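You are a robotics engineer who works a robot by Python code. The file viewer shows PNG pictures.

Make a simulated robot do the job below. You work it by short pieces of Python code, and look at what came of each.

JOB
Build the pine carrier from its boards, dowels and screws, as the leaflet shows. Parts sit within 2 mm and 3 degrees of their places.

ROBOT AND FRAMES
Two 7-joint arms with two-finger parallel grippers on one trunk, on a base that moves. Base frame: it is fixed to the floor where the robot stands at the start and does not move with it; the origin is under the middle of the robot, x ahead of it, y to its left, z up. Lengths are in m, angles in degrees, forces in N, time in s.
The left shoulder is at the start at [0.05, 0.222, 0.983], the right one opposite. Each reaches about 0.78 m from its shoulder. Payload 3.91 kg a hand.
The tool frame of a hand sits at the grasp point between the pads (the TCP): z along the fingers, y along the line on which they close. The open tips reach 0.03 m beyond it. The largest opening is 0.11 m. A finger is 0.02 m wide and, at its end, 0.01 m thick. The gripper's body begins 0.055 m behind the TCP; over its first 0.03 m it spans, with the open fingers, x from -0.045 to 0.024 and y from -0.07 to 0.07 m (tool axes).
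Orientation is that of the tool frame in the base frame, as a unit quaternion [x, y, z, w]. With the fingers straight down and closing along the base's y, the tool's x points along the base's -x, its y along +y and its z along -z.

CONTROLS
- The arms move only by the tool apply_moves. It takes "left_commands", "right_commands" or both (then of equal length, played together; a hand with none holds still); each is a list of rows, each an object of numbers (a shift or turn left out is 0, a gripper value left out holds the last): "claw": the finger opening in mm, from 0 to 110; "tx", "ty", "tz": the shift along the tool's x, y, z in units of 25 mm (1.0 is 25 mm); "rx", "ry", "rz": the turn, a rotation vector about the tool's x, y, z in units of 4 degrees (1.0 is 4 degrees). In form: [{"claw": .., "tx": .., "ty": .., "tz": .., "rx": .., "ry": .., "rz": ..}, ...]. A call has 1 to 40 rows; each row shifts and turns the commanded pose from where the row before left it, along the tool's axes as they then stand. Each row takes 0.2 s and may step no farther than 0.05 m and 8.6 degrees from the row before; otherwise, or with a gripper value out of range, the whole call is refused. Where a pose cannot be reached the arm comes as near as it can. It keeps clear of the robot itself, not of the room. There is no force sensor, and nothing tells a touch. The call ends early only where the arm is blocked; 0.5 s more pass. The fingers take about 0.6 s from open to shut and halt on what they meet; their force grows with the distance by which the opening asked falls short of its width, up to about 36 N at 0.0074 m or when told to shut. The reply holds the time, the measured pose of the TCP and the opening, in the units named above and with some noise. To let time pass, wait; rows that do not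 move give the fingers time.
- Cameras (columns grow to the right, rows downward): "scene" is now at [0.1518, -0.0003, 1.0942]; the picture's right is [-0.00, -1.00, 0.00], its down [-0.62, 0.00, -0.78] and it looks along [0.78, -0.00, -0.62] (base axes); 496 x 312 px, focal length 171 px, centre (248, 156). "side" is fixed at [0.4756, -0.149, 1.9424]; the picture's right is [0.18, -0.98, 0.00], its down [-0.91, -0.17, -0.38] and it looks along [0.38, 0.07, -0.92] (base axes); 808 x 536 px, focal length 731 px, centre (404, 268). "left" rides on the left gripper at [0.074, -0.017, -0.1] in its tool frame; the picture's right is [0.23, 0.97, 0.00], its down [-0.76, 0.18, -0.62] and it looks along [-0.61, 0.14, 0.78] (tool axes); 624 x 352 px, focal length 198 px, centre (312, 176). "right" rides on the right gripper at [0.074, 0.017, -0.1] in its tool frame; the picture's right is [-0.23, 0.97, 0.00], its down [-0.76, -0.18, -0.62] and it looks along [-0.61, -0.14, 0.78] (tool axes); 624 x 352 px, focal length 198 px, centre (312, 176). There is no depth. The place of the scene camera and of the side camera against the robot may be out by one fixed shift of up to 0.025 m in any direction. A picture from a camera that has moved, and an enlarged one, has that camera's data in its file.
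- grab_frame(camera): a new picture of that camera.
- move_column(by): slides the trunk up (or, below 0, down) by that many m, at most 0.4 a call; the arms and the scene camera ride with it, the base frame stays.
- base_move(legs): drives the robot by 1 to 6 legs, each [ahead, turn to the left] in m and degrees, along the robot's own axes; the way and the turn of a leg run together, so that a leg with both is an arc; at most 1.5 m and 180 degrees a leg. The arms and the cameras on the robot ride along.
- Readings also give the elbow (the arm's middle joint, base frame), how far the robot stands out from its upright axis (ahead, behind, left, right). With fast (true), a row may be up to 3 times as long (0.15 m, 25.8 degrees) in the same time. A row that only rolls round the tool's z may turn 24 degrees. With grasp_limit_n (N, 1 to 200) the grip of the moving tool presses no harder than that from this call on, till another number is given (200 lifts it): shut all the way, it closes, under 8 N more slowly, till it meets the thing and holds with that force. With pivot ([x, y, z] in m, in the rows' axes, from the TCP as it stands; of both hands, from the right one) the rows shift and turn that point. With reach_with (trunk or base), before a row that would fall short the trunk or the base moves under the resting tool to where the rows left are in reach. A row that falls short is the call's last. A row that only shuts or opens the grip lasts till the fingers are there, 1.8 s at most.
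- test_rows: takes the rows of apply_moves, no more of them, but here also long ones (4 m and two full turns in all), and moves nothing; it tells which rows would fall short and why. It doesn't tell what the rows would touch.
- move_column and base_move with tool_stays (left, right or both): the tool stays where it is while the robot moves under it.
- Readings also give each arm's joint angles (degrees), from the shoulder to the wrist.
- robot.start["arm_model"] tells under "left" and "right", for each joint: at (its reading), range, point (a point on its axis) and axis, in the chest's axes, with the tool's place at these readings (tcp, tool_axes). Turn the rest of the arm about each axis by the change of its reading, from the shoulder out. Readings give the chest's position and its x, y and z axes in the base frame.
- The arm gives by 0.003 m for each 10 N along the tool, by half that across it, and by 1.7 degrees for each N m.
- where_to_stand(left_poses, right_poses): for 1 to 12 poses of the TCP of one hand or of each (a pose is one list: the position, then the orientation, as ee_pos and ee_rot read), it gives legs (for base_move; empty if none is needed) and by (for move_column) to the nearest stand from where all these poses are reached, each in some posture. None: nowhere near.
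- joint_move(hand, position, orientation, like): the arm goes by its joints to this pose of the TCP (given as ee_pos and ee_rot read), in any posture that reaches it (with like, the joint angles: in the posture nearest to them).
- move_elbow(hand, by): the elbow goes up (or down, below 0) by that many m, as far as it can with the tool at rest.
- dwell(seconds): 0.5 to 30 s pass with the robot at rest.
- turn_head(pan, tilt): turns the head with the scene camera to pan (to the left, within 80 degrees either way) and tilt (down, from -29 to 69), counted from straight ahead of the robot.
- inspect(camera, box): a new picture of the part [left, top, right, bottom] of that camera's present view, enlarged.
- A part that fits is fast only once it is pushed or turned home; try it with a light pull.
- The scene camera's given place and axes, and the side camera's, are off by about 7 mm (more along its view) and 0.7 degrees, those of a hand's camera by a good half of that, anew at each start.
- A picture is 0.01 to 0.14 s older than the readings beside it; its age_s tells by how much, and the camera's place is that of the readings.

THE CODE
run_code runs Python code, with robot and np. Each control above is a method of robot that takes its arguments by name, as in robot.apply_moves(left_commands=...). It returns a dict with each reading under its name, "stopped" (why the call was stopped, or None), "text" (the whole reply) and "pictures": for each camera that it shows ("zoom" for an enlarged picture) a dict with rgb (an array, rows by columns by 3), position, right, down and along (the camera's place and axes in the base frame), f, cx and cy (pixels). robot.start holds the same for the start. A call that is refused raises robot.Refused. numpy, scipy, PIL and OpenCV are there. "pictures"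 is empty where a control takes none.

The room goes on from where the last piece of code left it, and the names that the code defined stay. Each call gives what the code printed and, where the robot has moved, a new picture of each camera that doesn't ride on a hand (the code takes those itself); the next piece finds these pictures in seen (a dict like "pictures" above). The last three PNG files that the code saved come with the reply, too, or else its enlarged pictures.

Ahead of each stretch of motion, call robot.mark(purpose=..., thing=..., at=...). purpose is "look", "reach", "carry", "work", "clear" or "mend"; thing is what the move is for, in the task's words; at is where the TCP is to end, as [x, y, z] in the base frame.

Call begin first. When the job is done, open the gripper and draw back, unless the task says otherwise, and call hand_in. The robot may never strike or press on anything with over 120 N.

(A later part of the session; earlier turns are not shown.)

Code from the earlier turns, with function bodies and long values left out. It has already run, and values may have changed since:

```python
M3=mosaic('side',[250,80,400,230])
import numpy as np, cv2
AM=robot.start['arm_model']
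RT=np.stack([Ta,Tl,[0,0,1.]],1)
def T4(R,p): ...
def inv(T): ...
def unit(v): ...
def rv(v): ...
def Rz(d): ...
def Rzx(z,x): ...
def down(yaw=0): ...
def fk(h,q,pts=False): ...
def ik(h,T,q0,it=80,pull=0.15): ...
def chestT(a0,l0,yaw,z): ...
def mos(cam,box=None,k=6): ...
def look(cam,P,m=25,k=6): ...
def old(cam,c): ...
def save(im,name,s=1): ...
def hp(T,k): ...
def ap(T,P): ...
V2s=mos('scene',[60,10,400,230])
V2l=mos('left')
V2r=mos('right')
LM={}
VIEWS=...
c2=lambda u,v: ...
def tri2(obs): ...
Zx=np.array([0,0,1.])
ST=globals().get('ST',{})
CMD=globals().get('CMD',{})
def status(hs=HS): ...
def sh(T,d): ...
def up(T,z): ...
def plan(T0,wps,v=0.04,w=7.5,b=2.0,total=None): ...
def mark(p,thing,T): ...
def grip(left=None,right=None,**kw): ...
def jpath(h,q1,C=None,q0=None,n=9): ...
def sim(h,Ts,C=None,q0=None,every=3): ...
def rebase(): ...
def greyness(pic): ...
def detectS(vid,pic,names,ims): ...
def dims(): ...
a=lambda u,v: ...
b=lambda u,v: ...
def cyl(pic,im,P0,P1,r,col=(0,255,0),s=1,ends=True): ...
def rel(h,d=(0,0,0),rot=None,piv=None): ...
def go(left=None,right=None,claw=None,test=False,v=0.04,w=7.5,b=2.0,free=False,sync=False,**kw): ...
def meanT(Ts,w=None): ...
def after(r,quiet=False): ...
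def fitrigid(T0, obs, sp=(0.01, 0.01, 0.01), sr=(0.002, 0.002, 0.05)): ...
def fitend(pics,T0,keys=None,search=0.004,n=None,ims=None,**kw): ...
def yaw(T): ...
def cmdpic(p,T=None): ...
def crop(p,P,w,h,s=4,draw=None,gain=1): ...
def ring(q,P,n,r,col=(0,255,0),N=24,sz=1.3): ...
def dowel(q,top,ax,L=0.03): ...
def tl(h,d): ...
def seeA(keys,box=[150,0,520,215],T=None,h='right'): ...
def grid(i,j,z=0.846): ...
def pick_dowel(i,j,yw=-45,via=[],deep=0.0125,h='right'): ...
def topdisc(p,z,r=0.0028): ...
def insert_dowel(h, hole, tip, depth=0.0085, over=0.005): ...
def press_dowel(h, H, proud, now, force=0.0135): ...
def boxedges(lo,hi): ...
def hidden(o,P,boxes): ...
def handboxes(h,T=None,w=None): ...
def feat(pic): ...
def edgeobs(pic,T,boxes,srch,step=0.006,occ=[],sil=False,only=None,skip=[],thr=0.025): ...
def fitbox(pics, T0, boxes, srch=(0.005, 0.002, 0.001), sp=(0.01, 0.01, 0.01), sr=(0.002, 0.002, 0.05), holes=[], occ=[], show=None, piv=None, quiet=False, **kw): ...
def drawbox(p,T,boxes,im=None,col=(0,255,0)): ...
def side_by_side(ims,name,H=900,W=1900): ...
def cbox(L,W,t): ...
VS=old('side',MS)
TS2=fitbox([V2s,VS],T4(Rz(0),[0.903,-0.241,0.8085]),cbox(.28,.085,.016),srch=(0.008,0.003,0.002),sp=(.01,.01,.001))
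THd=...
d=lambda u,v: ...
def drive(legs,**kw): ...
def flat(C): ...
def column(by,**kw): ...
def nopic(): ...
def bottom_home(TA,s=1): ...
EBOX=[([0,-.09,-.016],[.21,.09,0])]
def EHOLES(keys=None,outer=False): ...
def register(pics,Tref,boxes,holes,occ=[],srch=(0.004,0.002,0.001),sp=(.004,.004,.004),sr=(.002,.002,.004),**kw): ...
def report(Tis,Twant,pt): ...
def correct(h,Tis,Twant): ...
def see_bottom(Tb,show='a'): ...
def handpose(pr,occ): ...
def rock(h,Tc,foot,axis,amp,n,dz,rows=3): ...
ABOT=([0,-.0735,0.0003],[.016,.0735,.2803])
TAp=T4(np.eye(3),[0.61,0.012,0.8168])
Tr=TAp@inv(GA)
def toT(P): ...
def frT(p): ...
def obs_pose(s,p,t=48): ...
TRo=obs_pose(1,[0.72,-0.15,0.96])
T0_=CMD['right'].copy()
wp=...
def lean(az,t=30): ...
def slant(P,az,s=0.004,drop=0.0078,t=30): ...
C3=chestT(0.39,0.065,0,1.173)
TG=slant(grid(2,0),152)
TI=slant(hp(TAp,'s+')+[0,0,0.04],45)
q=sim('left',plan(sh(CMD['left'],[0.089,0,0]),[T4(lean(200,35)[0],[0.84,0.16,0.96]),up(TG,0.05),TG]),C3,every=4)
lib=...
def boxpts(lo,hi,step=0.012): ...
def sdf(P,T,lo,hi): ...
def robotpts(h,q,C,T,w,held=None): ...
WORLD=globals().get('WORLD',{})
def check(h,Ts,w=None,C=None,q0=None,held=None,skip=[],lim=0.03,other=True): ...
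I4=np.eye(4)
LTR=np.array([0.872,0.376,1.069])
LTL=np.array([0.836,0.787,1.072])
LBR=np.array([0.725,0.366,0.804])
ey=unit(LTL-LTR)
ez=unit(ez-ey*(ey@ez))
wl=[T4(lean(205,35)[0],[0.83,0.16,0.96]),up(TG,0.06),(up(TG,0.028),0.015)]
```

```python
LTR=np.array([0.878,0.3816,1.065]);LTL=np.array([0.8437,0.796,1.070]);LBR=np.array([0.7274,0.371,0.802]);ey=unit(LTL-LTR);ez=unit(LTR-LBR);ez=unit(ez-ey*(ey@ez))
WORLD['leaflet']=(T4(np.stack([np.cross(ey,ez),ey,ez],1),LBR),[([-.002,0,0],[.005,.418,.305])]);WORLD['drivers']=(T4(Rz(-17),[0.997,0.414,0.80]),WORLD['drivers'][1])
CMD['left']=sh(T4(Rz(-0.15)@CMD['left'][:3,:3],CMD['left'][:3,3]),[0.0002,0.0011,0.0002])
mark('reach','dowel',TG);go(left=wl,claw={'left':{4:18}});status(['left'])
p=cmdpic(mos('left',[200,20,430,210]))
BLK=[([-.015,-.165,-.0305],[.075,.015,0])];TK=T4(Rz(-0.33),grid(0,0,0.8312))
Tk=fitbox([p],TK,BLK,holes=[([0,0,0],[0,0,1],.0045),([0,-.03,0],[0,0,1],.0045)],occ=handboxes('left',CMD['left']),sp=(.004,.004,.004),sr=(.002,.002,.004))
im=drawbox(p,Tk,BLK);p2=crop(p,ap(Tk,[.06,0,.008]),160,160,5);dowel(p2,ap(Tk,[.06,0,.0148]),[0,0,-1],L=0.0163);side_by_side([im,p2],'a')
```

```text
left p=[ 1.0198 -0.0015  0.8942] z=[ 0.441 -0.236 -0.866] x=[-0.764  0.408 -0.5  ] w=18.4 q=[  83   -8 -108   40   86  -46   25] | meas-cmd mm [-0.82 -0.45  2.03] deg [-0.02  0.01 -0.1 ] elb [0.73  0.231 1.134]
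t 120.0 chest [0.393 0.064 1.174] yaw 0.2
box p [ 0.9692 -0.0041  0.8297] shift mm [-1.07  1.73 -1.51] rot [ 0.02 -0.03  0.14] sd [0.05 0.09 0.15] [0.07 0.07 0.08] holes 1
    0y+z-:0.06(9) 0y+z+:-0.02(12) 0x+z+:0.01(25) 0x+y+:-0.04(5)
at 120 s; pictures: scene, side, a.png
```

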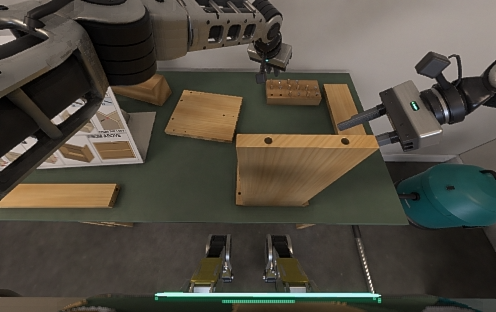

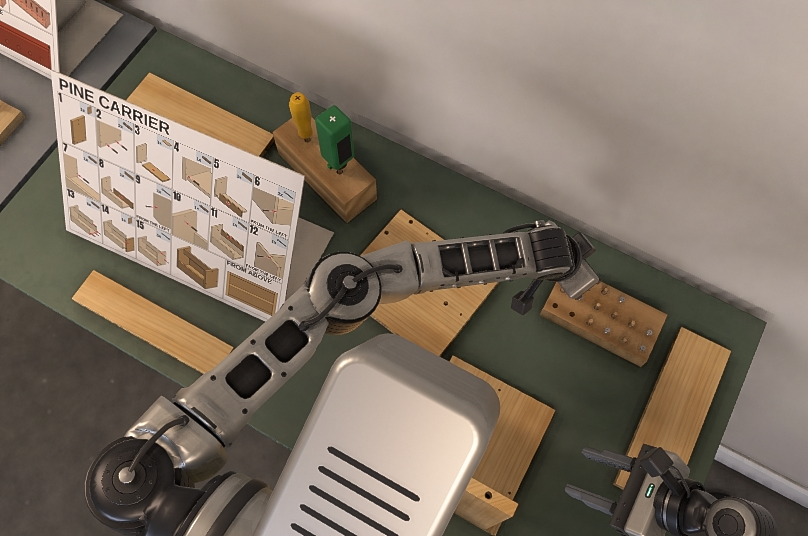

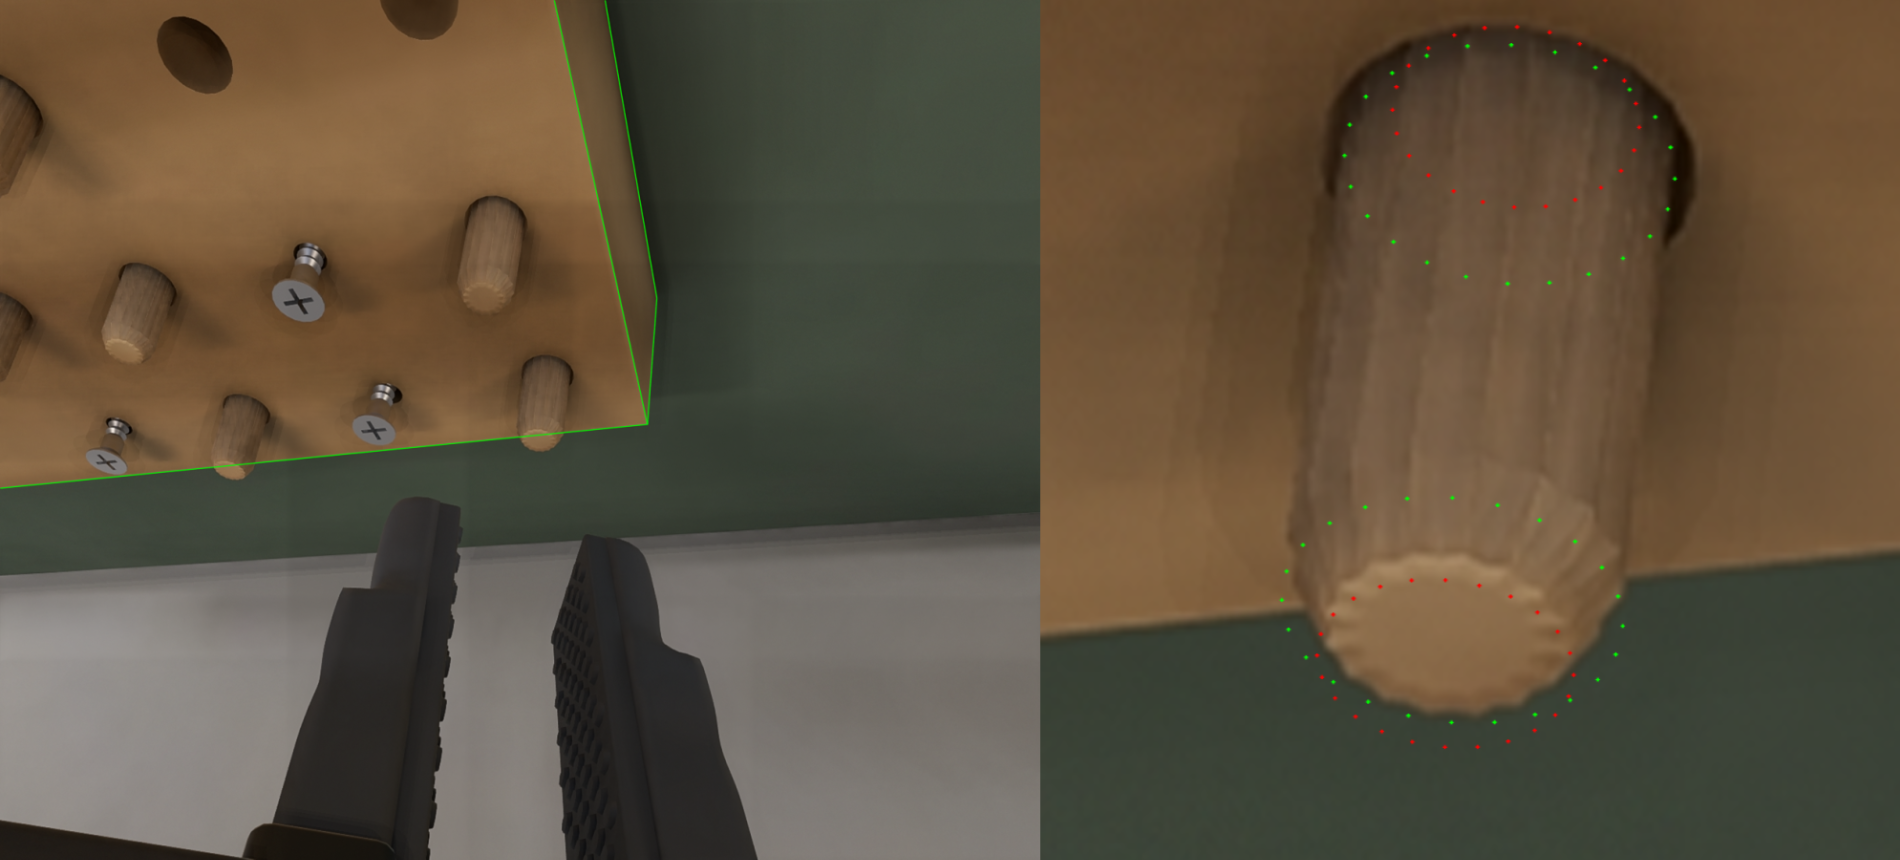

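```python
Ptop=ap(Tk,[.06,0,.014]);TG=slant(Ptop,152,drop=0.0074)
mark('reach','dowel',TG);go(left=[(up(TG,0.016),0.008),(TG,0.007)]);status(['left'])
g=cmdpic(mos('left',[200,20,430,210]));Tk2=fitbox([g],Tk,BLK,holes=[([0,0,0],[0,0,1],.0045),([0,-.03,0],[0,0,1],.0045)],occ=handboxes('left',CMD['left']),sp=(.002,.002,.002),sr=(.002,.002,.004))
DT=ap(inv(CMD['left']),ap(Tk2,[.06,0,.014]));DA=CMD['left'][:3,:3].T@[0,0,-1.];print(DT*1e3,DA)
grip(left=0);print(ST['left_gripper_width'])
pr=cmdpic(mos('right',[100,0,480,200]));ps=mos('scene',[200,110,390,220])
ASM=EBOX+[ABOT];oc=handboxes('right')+handboxes('left')
Ts=register([pr,ps],TAp,ASM,EHOLES(['s+','s-','ss+','ss-','hd','hs']),occ=oc,srch=(0.006,0.002,0.001),show='b')
TAp=Ts[0].copy();TAp[2,3]=0.8168;WORLD['asm']=(TAp,ASM)
TI=slant(hp(TAp,'s+')+[0,0,0.040],45,drop=0.0074)
wl=[(up(TG,0.025),0.012),(up(TG,0.05),0.02),T4(lean(105)[0],[0.82,0.125,0.93]),sh(TI,[0.025,0.025,0.015]),(TI,0.012)]
check('left',plan(CMD['left'],wl));side_by_side([pr],'a',H=700)
```

```text
left p=[1.0189 0.0007 0.863 ] z=[ 0.441 -0.235 -0.866] x=[-0.764  0.408 -0.499] w=18.4 q=[  79   -9 -108   36   84  -44   23] | meas-cmd mm [-0.64 -0.23  0.66] deg [ 0.02  0.03 -0.11] elb [0.725 0.223 1.116]
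t 121.7 chest [0.393 0.064 1.174] yaw 0.2
box p [ 0.9688 -0.005   0.8306] shift mm [-0.38 -0.97  0.89] rot [ 0.04 -0.02  0.02] sd [0.05 0.05 0.07] [0.05 0.06 0.04] holes 2
    0y+z-:0.06(12) 0y+z+:-0.02(13) 0x-z+:-0.02(7) 0x+z+:0.03(12) 0x+y+:-0.09(4)
[-0.7883 -1.0255 20.8623] [0.5   0.    0.866]
0.0062
box p [0.6104 0.0103 0.8188] shift mm [ 0.43 -1.73  1.98] rot [0.18 0.25 0.1 ] sd [0.03 0.07 0.1 ] [0.03 0.03 0.02] holes 6
    0y-z-:0.06(26) 0y-z+:0.08(25) 0y+z+:0.13(34) 0x-z+:-0.07(3) 0x+z+:0.02(30) 0x-y-:-0.20(31) 0x+y-:-0.26(7) 0x+z-:0.07(24) 0x+y+:0.52(14)
box p [0.6091 0.0124 0.8151] shift mm [-0.87  0.38 -1.66] rot [ 0.02  0.04 -0.06] sd [0.07 0.08 0.17] [0.03 0.02 0.04] holes 1
    0y-z+:0.48(4) 0y+z+:0.12(23) 0x-z-:0.09(43) 0x-z+:0.06(42) 0x-y-:-0.02(48) 0x-y+:-0.03(47) 0x+z+:-0.08(24)
left 23 rows, end q [ 59.  37. -85. 120.  86. -73. -57.] limit margin 16 err 0.000 | fing-block 3@0, fing-asm 2@22, body-asm 14@22
at 123 s; pictures: scene, side, b.png, a.png
```

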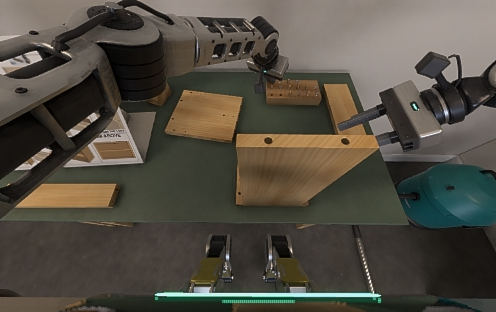

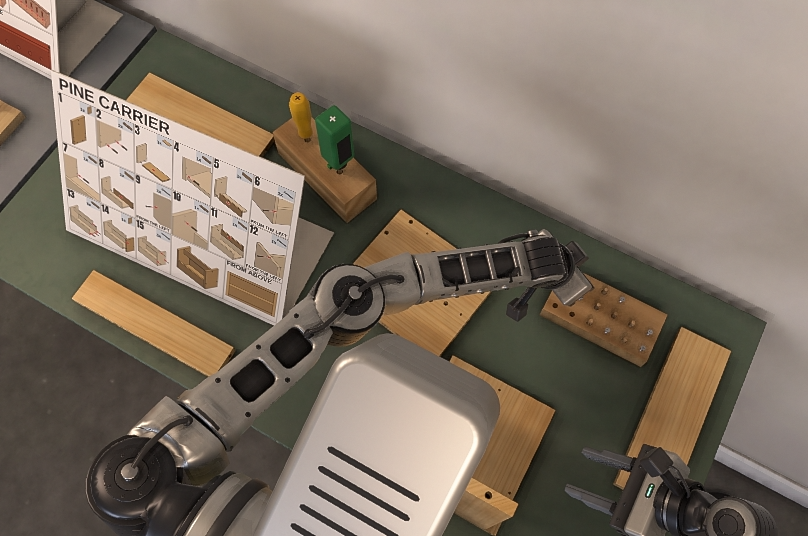

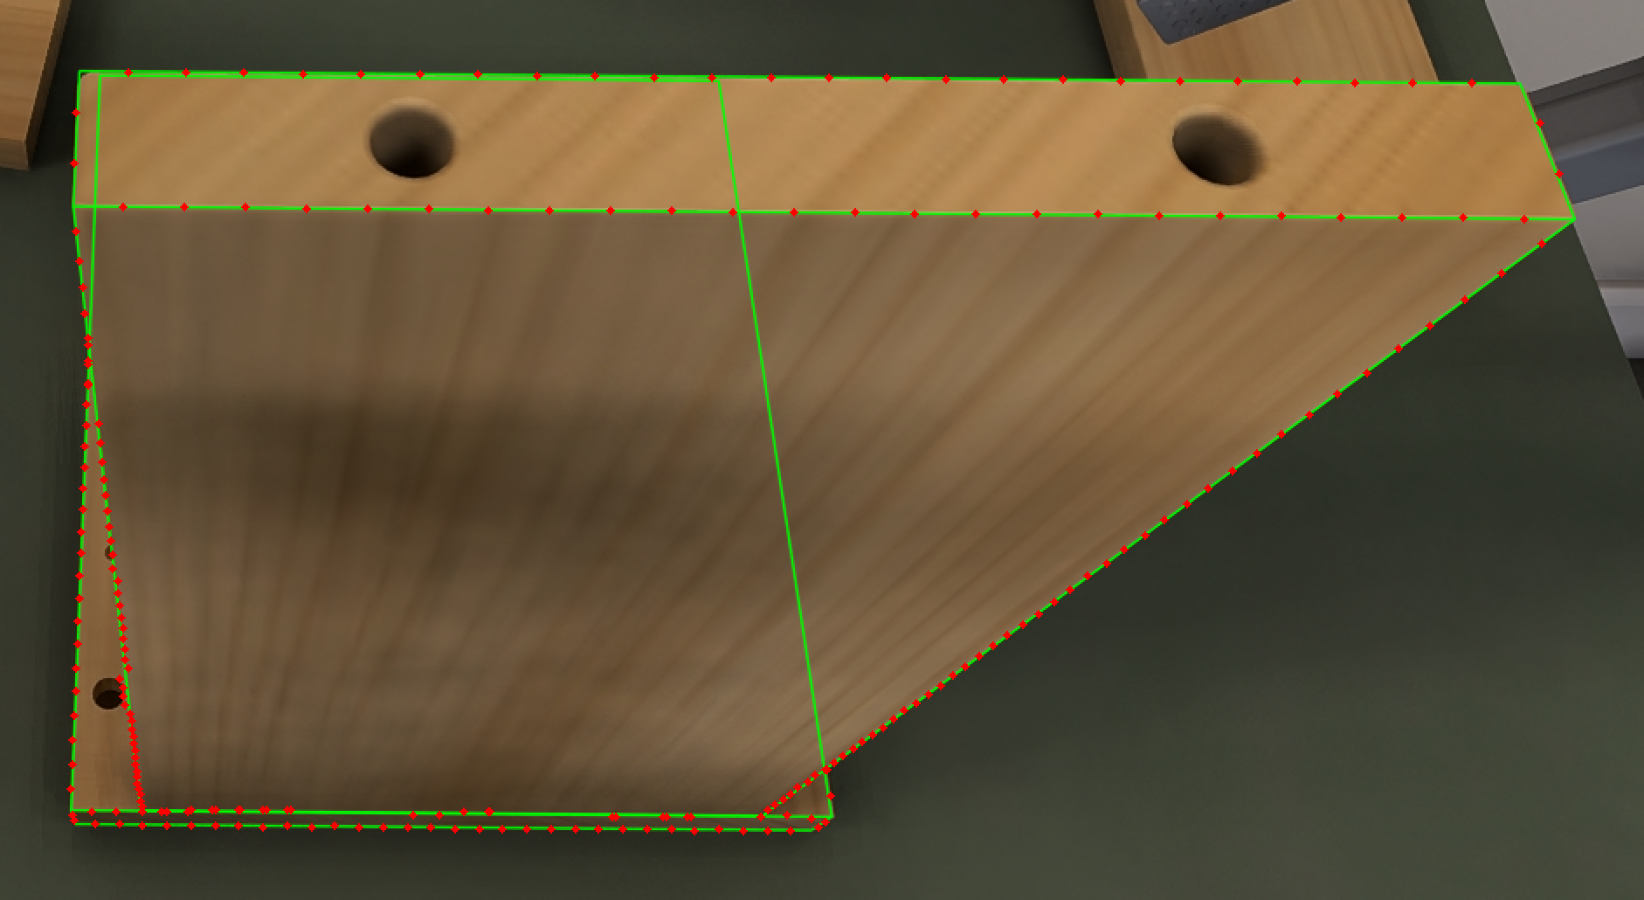

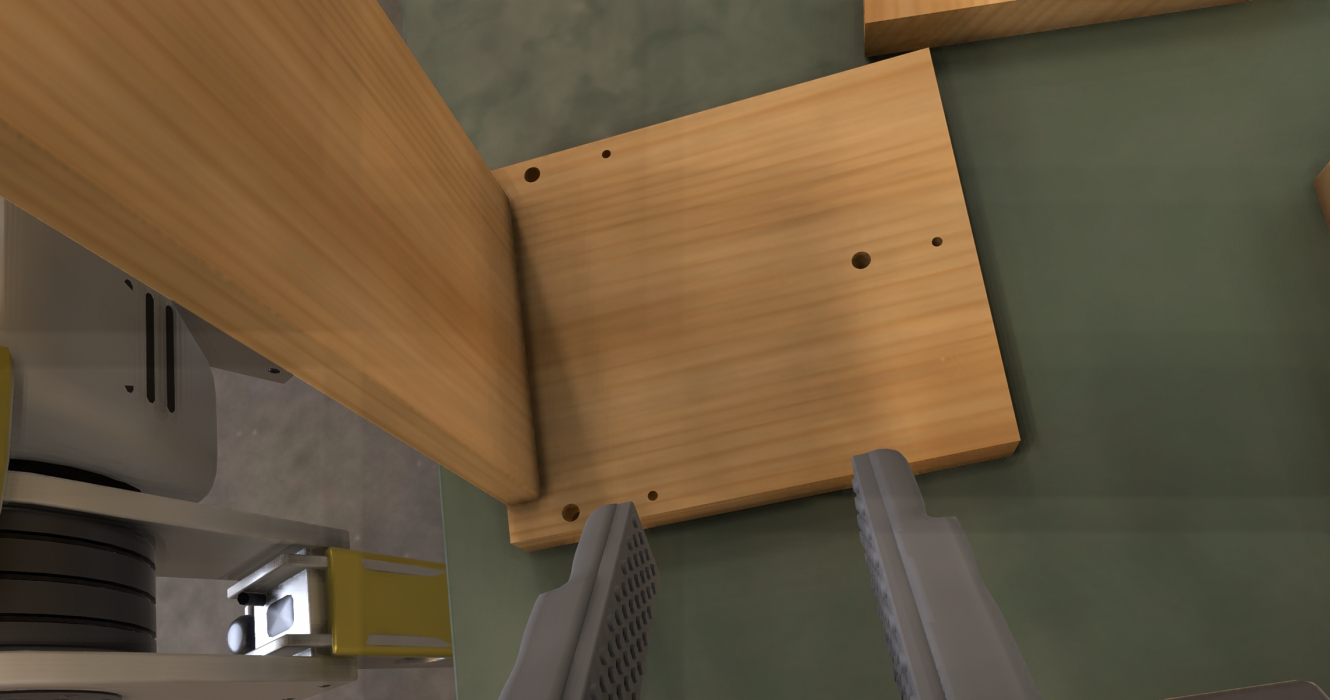

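```python
TAp=T4(np.eye(3),[0.6095,0.012,0.8165]);WORLD['asm']=(TAp,ASM)
TI=slant(hp(TAp,'s+')+[0.003,0.003,0.040],45,drop=0.0074)
wl=[(up(TG,0.025),0.012),(up(TG,0.05),0.02),T4(lean(105)[0],[0.82,0.125,0.93]),(sh(TI,[0.03,0.03,0.015]),0.03),(TI,0.010)]
mark('carry','dowel',TI);go(left=wl);status()
pl=cmdpic(mos('left',[130,0,480,215]));pr=mos('right',[150,0,420,200])
oc=handboxes('right')+handboxes('left')
Ts=register([pl,pr],TAp,ASM,EHOLES(['s+','s-','ss+','ss-','hd','hs']),occ=oc,srch=(0.004,0.002,0.001))
TAl=Ts[0];HL=TAp@inv(TAl)@CMD['left']   # hand in the assembly's frame
def twoview(top,ax,s=5):
    ims=[]
    for p,w in [(pl,200),(pr,110)]:
        q=crop(p,top+ax*0.02,w*0.8,w*1.2,900/(w*1.2),gain=1.6);dowel(q,top,ax);ring(q,hp(TAp,HK),[0,0,1],0.004,(0,200,255));ims.append(q)
    side_by_side(ims,'b')
HK='s+';DT[1]=0;twoview(ap(HL,DT),HL[:3,:3]@DA);print('tip-hole',(ap(HL,DT+DA*0.03)-hp(TAp,HK))*1e3)
save(pl,'a',0.6)
```

```text
left p=[0.6474 0.1031 0.8762] z=[-0.35  -0.354 -0.868] x=[ 0.615  0.611 -0.497] w=6.2 q=[  85   34 -113  120   99  -51  -58] | meas-cmd mm [-0.86 -1.64  1.12] deg [-0.03 -0.27 -0.06] elb [0.697 0.439 1.144]
right p=[ 0.7253 -0.1502  0.9592] z=[ 0.006  0.741 -0.672] x=[0.    0.672 0.741] w=44.8 q=[  85   84 -102  121  127  -51  106] | meas-cmd mm [-0.69  1.02 -0.83] deg [-0.22 -0.22 -0.27] elb [ 0.496 -0.45   1.164]
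t 128.3 chest [0.393 0.064 1.174] yaw 0.2
box p [0.6099 0.0136 0.8159] shift mm [ 0.36  1.58 -0.6 ] rot [-0.05  0.22 -0.  ] sd [0.05 0.11 0.09] [0.03 0.04 0.02] holes 4
    0y-z+:0.02(22) 0y+z-:0.02(24) 0y+z+:0.01(21) 0x-z+:0.01(3) 0x-y+:-0.01(6) 0x+z-:0.04(17) 0x+y-:0.36(7) 0x+y+:-0.41(2)
box p [0.6105 0.0114 0.8164] shift mm [ 0.97 -0.61 -0.06] rot [ 0.01  0.08 -0.16] sd [0.03 0.07 0.11] [0.03 0.04 0.02] holes 6
    0y-z-:0.07(25) 0y-z+:0.08(24) 0y+z+:0.10(34) 0x-z+:-0.05(3) 0x+z+:0.03(30) 0x-y-:-0.28(26) 0x+y-:-0.31(10) 0x+z-:0.06(24) 0x+y+:0.60(14)
tip-hole [ 2.5115  1.3261 11.7015]
at 128 s; pictures: scene, side, b.png, a.png
```

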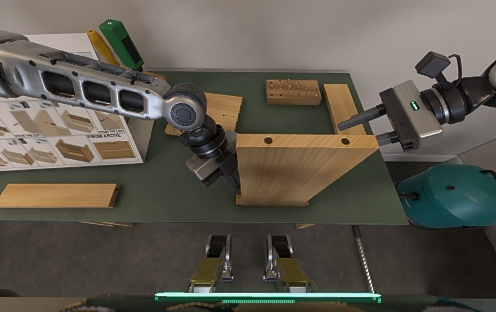

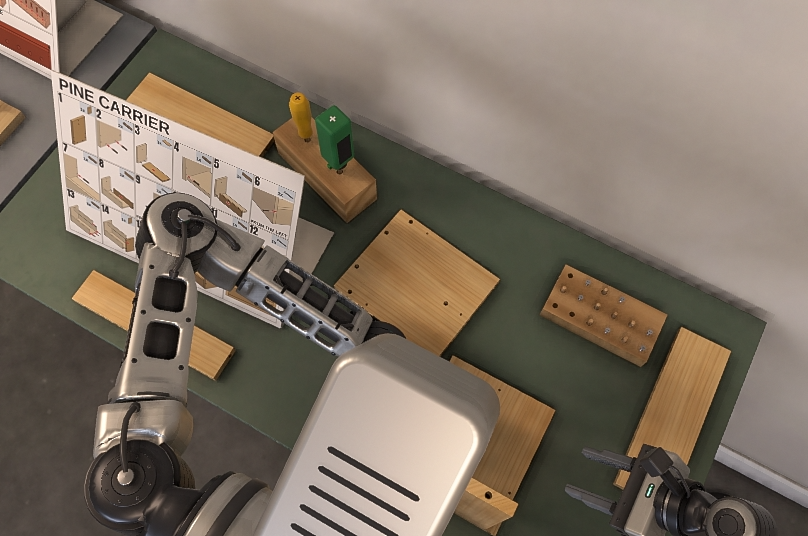

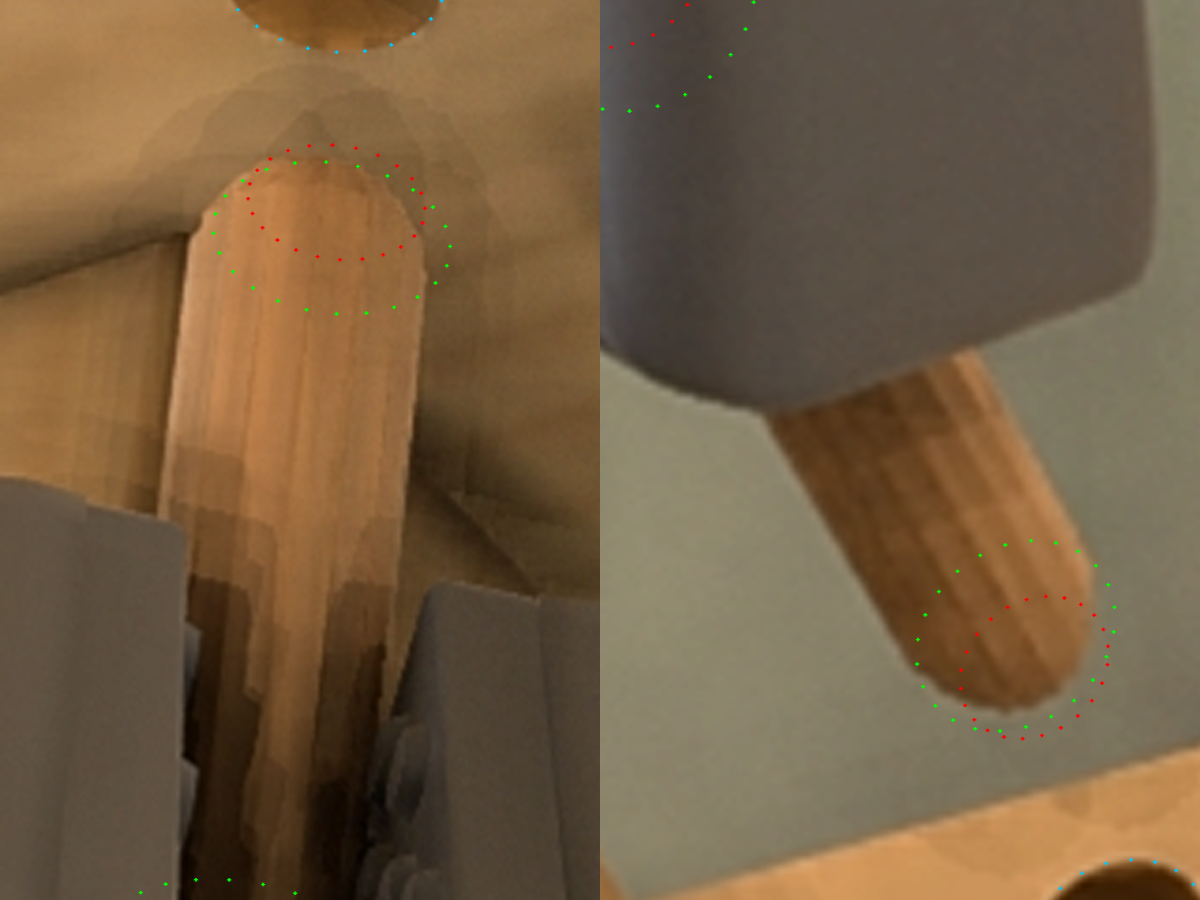

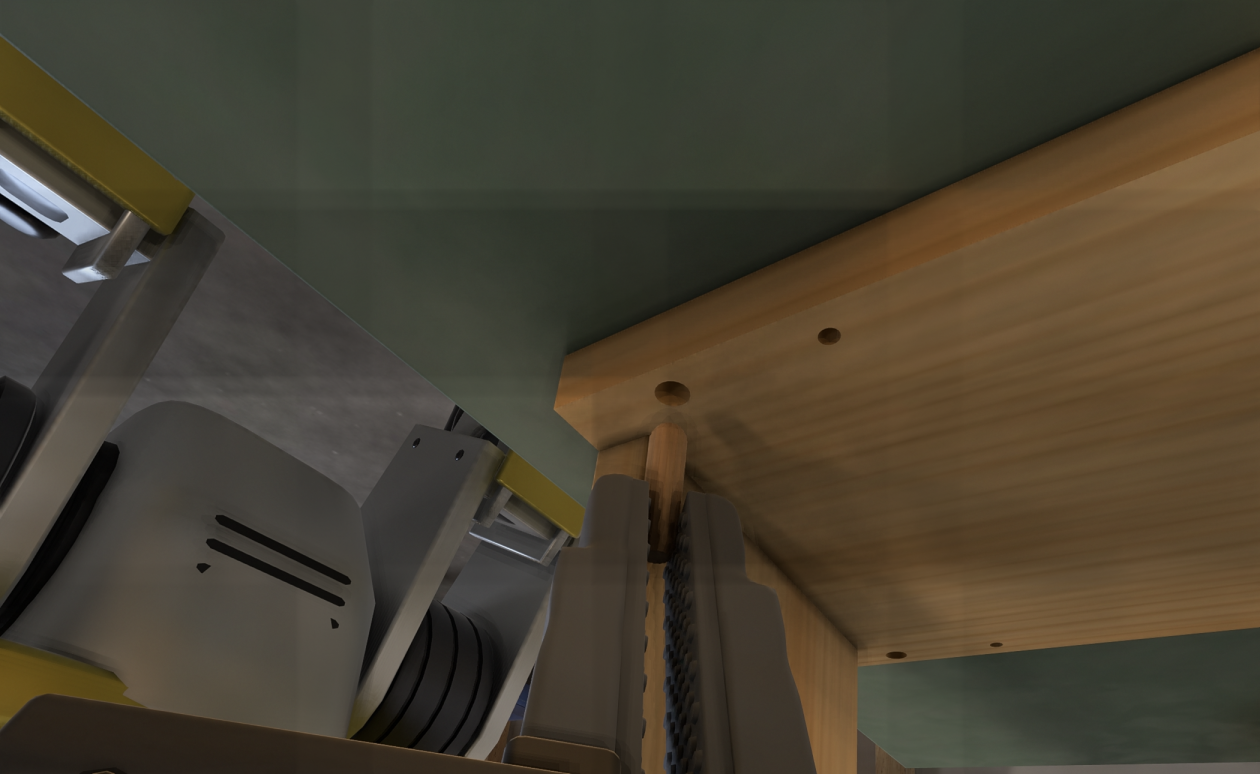

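```python
tip0=ap(HL,DT+DA*0.0285)
tip,e_=tri2([(pl,pl.p(tip0)+np.array([-23,8])/3.75),(pr,pr.p(tip0)+np.array([-15,-20])/6.82)]);print((tip-tip0)*1e3,e_,'in tool',(inv(HL)[:3,:3]@(tip-tip0))*1e3)
twoview(ap(HL,DT)+(tip-tip0),HL[:3,:3]@DA)
d=hp(TAp,HK)-(tip-[0,0,0.0015]);print(d*1e3)
T1=sh(CMD['left'],[d[0],d[1],d[2]+0.004]);u=lean(45)[1]
T2=sh(up(T1,-0.004-0.0085-0.0045),-u*0.0005)
mark('work','dowel',T2);go(left=[(T1,0.004),(T2,0.005)],b=1.5);status(['left'])
pl=cmdpic(mos('left',[130,0,480,215]));Tn=register([pl],TAp,ASM,EHOLES(['s-','ss+','ss-','hd','hs']),occ=oc,srch=(0.008,0.003,0.001),sp=(.004,.004,.01))[0]
HL2=TAp@inv(Tn)@CMD['left'];print('hand went down',(HL2[:3,3]-HL[:3,3])*1e3)
q=crop(pl,hp(TAp,HK)+[0,0,0.01],160,240,3.75,gain=1.6);dowel(q,hp(TAp,HK)+[0,0,0.0215],[0,0,-1],L=0.023);save(q,'a')
```

```text
[-0.3998  0.5524  0.5197] [0.0001 0.0001] in tool [-0.1654 -0.6722 -0.5058]
[ -2.1059  -1.8772 -12.2211]
left p=[0.6469 0.102  0.857 ] z=[-0.355 -0.354 -0.865] x=[ 0.614  0.61  -0.501] w=6.2 q=[  82   33 -114  118   97  -50  -59] | meas-cmd mm [ 1.11 -0.55  7.09] deg [-0.1  -0.01 -0.18] elb [0.696 0.433 1.131]
t 130.3 chest [0.392 0.065 1.174] yaw 0.2
box p [0.61   0.0128 0.8102] shift mm [ 0.47  0.83 -6.29] rot [ 0.06 -0.06  0.13] sd [0.05 0.14 0.1 ] [0.03 0.04 0.02] holes 3
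    0y-z+:0.04(21) 0y+z-:0.01(21) 0y+z+:-0.00(17) 0x-z+:-0.00(2) 0x-y+:-0.01(3) 0x+z-:-0.03(14) 0x+y-:0.42(4)
hand went down [ -2.0929  -1.4689 -19.8929]
at 130 s; pictures: scene, side, b.png, a.png
```

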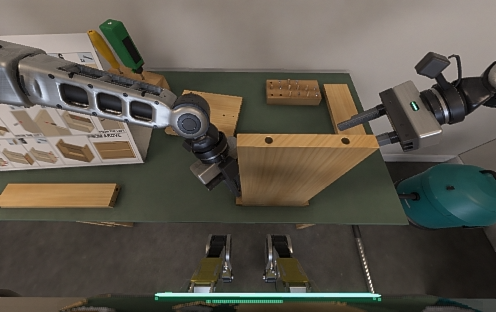

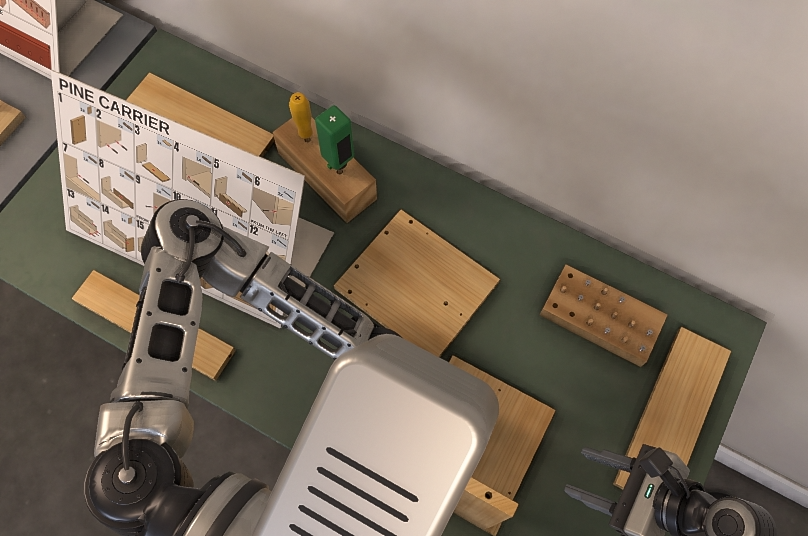

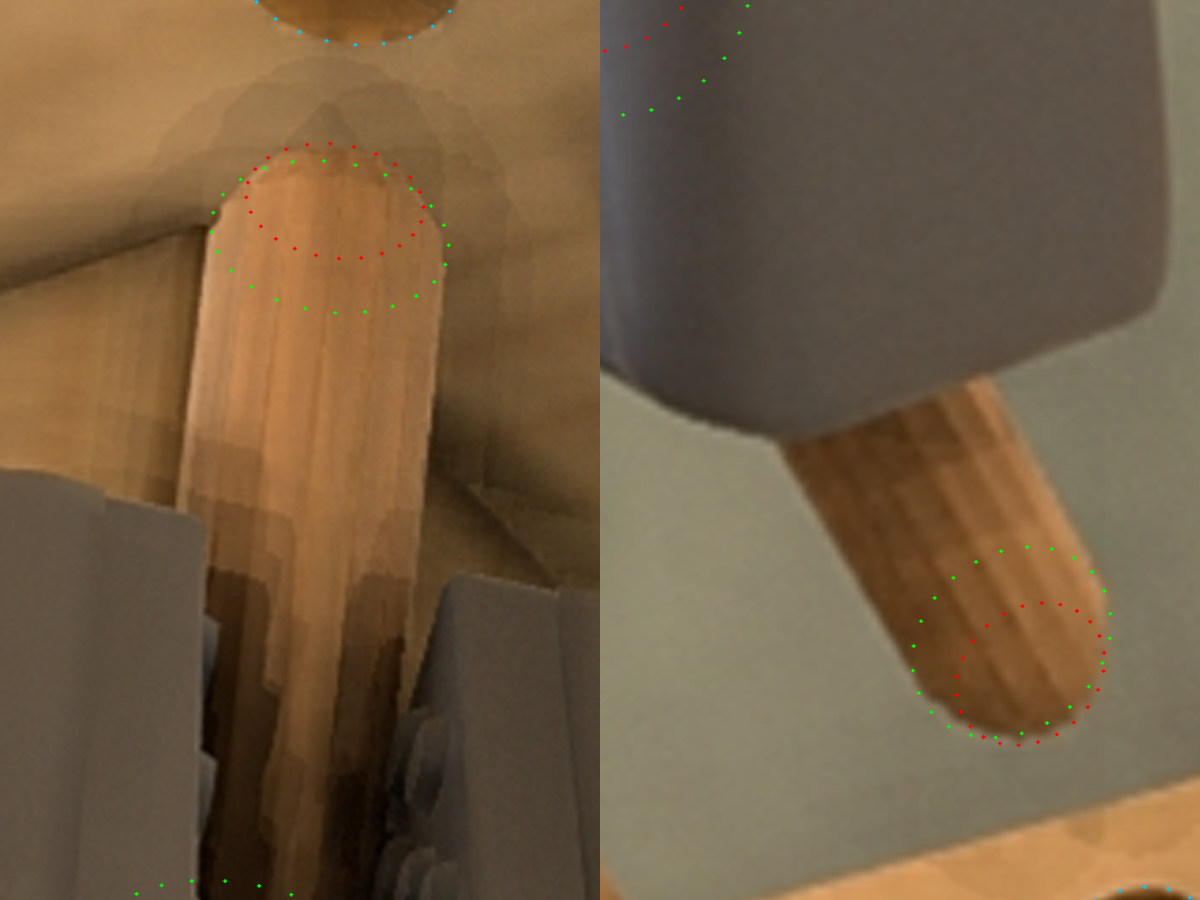

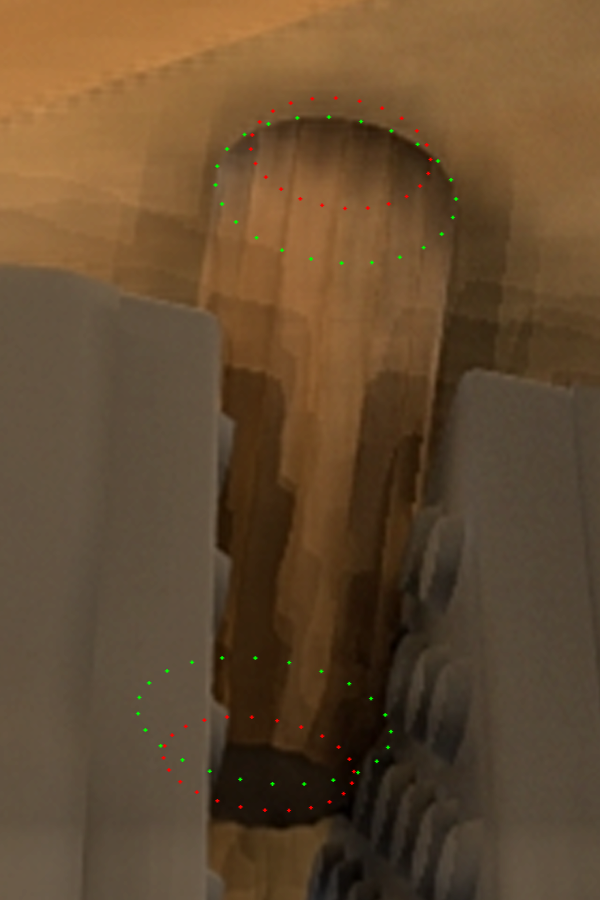

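```python
Hc=hp(TAl,HK)   # hole in the left arm's command space
def corner(P,az,t=36):
    R,u=lean(az,t);return T4(R,np.asarray(P)-R@[0.009,0,0.0293])
Tc1=corner(Hc+[0.0012,0,0.027],90);Tc2=corner(Hc+[0.0012,-0.0012,0.0188-0.0115],90)
wl=[(sh(CMD['left'],[0.004,0.004,0.024]),0.012),(sh(Tc1,[0.004,0.004,0.003]),0.012)]
check('left',plan(up(CMD['left'],0.005),wl),w=0.014);check('left',[Tc1,corner(Hc+[0.0012,0,0.0188],90)],w=0)
mark('work','dowel',Tc2)
grip(left=13)
go(left=wl,b=1.5,w=8,claw={'left':{5:0}})
go(left=[(Tc1,0.005)],b=1);status(['left'])
pl=cmdpic(mos('left',[200,60,420,215]));pr=mos('right',[150,0,420,200])
Ts=register([pl,pr],TAp,ASM,EHOLES(['s-','ss+','ss-','hd','hs']),occ=handboxes('right')+handboxes('left'),srch=(0.004,0.002,0.001))
twoview(hp(TAp,HK)+[0,0,0.0223],np.array([0,0,-1.]))
HL2=TAp@inv(Ts[0])@CMD['left'];print((ap(HL2,[0.009,0,0.0293])-hp(TAp,HK))*1e3)
save(crop(pr,hp(TAp,HK)+[0,0,0.03],300,300,3,gain=1.4),'a')
```

```text
left 10 rows, end q [ 42.  50. -77. 136.  58. -58. -11.] limit margin 8 err 0.000 | body-asm 16@0, fing-table 26@0, fing-asm 0@8
left 2 rows, end q [  60.   49. -100.  135.   54.  -46.   -1.] limit margin 8 err 0.000 | body-asm 16@0, fing-asm 4@0
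left p=[0.6397 0.1049 0.8726] z=[ 0.001 -0.589 -0.808] x=[ 0.001  0.808 -0.589] w=0.1 q=[  74   47 -112  136   53  -40    7] | meas-cmd mm [ 0.66 -0.63  0.93] deg [-0.06 -0.05 -0.01] elb [0.647 0.491 1.106]
t 134.2 chest [0.393 0.064 1.174] yaw 0.2
box p [0.6088 0.013  0.8155] shift mm [-0.7   1.03 -1.  ] rot [-0.06 -0.05  0.05] sd [0.08 0.17 0.18] [0.05 0.05 0.03] holes 2
    0y-z+:-0.00(15) 0y+z-:0.10(20) 0y+z+:-0.01(18) 0x-z+:0.32(3) 0x+z+:-0.01(7) 0x-y+:-0.07(14) 0x+y+:-0.04(6)
box p [0.6105 0.0112 0.8164] shift mm [ 1.04 -0.79 -0.1 ] rot [ 0.02  0.1  -0.13] sd [0.03 0.08 0.12] [0.03 0.04 0.02] holes 5
    0y-z-:0.07(25) 0y-z+:0.08(24) 0y+z+:0.10(32) 0x-z+:-0.05(3) 0x+z+:0.03(30) 0x-y-:-0.13(26) 0x+y-:-0.13(18) 0x+z-:0.05(24) 0x+y+:0.34(11)
[ 2.3653  0.4932 27.2757]
at 134 s; pictures: scene, side, b.png, a.png
```

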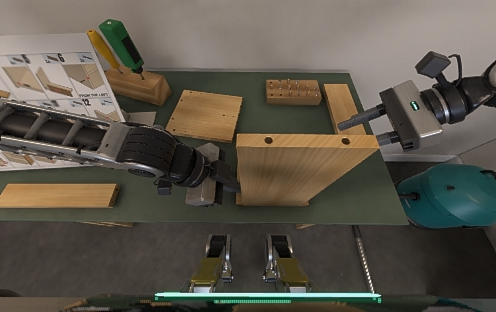

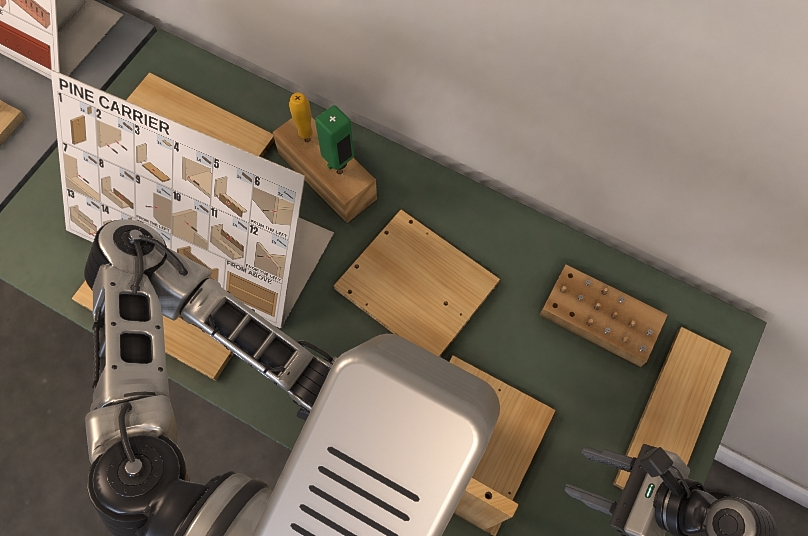

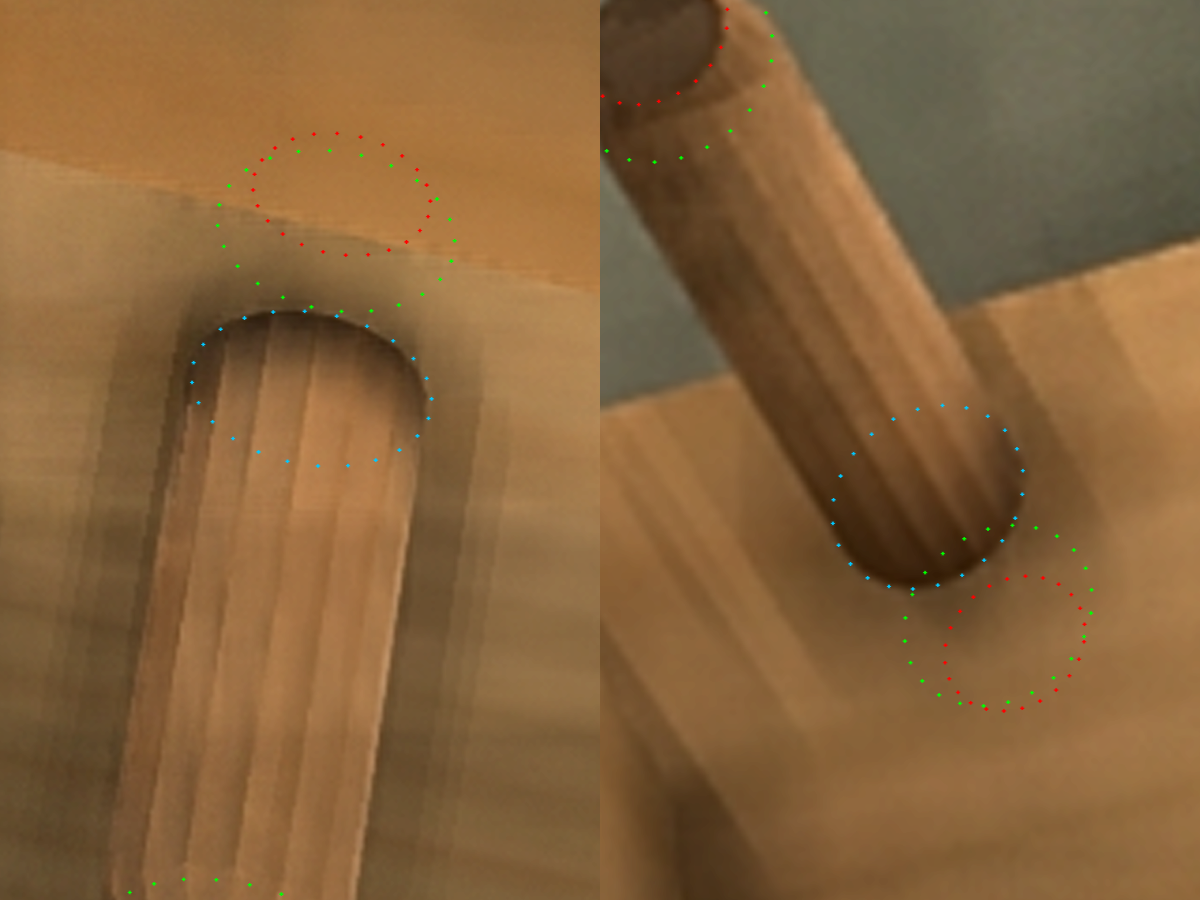

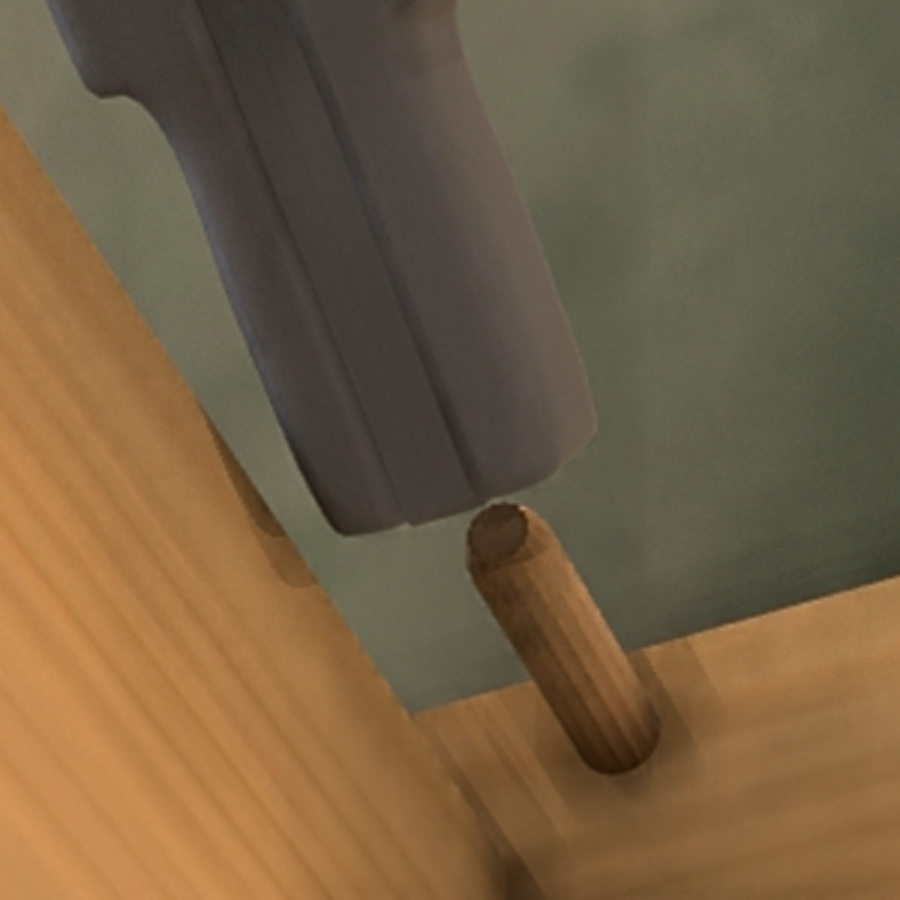

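```python
T1=sh(CMD['left'],[-0.0012,-0.0007,-0.004]);T2=sh(T1,[0,-0.0012,-0.0165])
go(left=[(T1,0.004),(T2,0.006)],b=1.5);status(['left'])
T3=sh(T1,[0.01,0.04,0.04]);mark('clear','dowel',T3)
go(left=[(up(T1,0.004),0.012),T3],v=0.025,claw={'left':{3:100}});status(['left'])
pr=mos('right',[150,0,420,200]);Ts=register([pr],TAp,ASM,EHOLES(['s-','ss+','ss-','hd','hs']),occ=handboxes('right')+handboxes('left'),srch=(0.004,0.002,0.001))
q=crop(pr,hp(TAp,HK)+[0,0,0.01],130,150,6,gain=1.5);dowel(q,hp(TAp,HK)+[0,0,0.0188],[0,0,-1],L=0.0203);save(q,'a')
s1=look('side',[[0.93,0.57,0.81],[1.03,0.87,0.81],[1.03,0.57,0.81]],m=12)
TS1=fitbox([s1,V2l,V2r],T4(Rz(90),[0.985,0.714,0.8085]),cbox(.28,.085,.016),srch=(0.008,0.003,0.002),sp=(.01,.01,.001),occ=[(WORLD['leaflet'][0],[-.004,-.003,0],[.007,.42,.308])]+[(WORLD['drivers'][0],lo,hi) for lo,hi in WORLD['drivers'][1]],show='b')
```

```text
left p=[0.6379 0.1037 0.864 ] z=[ 0.005 -0.601 -0.8  ] x=[ 0.009  0.8   -0.601] w=0.1 q=[  72   47 -112  135   51  -39    7] | meas-cmd mm [ 0.    0.09 12.76] deg [-0.91 -0.55 -0.26] elb [0.644 0.496 1.1  ]
t 135.6 chest [0.392 0.066 1.175] yaw 0.2
left p=[0.6486 0.1432 0.9075] z=[ 0.001 -0.591 -0.807] x=[ 0.003  0.807 -0.591] w=99.5 q=[  84   57 -114  140   68  -38   -5] | meas-cmd mm [ 0.75 -1.59 -0.22] deg [-0.19 -0.16 -0.08] elb [0.614 0.526 1.146]
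t 137.3 chest [0.392 0.064 1.174] yaw 0.2
box p [0.6106 0.0101 0.8172] shift mm [ 1.1  -1.93  0.68] rot [-0.06  0.17  0.02] sd [0.03 0.08 0.12] [0.03 0.04 0.02] holes 5
    0y-z-:0.07(26) 0y-z+:0.09(25) 0y+z+:0.11(32) 0x-z+:-0.08(3) 0x+z+:0.04(30) 0x-y-:-0.22(26) 0x+y-:-0.26(19) 0x+z-:0.04(24) 0x+y+:0.50(14)
box p [0.9877 0.7176 0.8056] shift mm [ 2.69  3.64 -2.85] rot [ 0.15  0.03 -0.11] sd [0.16 0.27 0.29] [0.05 0.11 0.05] holes 0
    0y-z+:0.05(45) 0x-z-:-0.04(5) 0x-z+:-0.12(6) 0x+z+:0.66(8) 1y-z+:-1.33(42) 1x-z-:0.37(11) 1x-z+:0.46(10) 1x+z+:-0.15(11) 2y-z+:-0.02(10) 2y+z-:-0.49(10) 2y+z+:-0.04(7) 2x-z-:-0.29(11) 2x-z+:0.10(11) 2x-y+:-0.26(2)
at 137 s; pictures: scene, side, a.png, b.png
```

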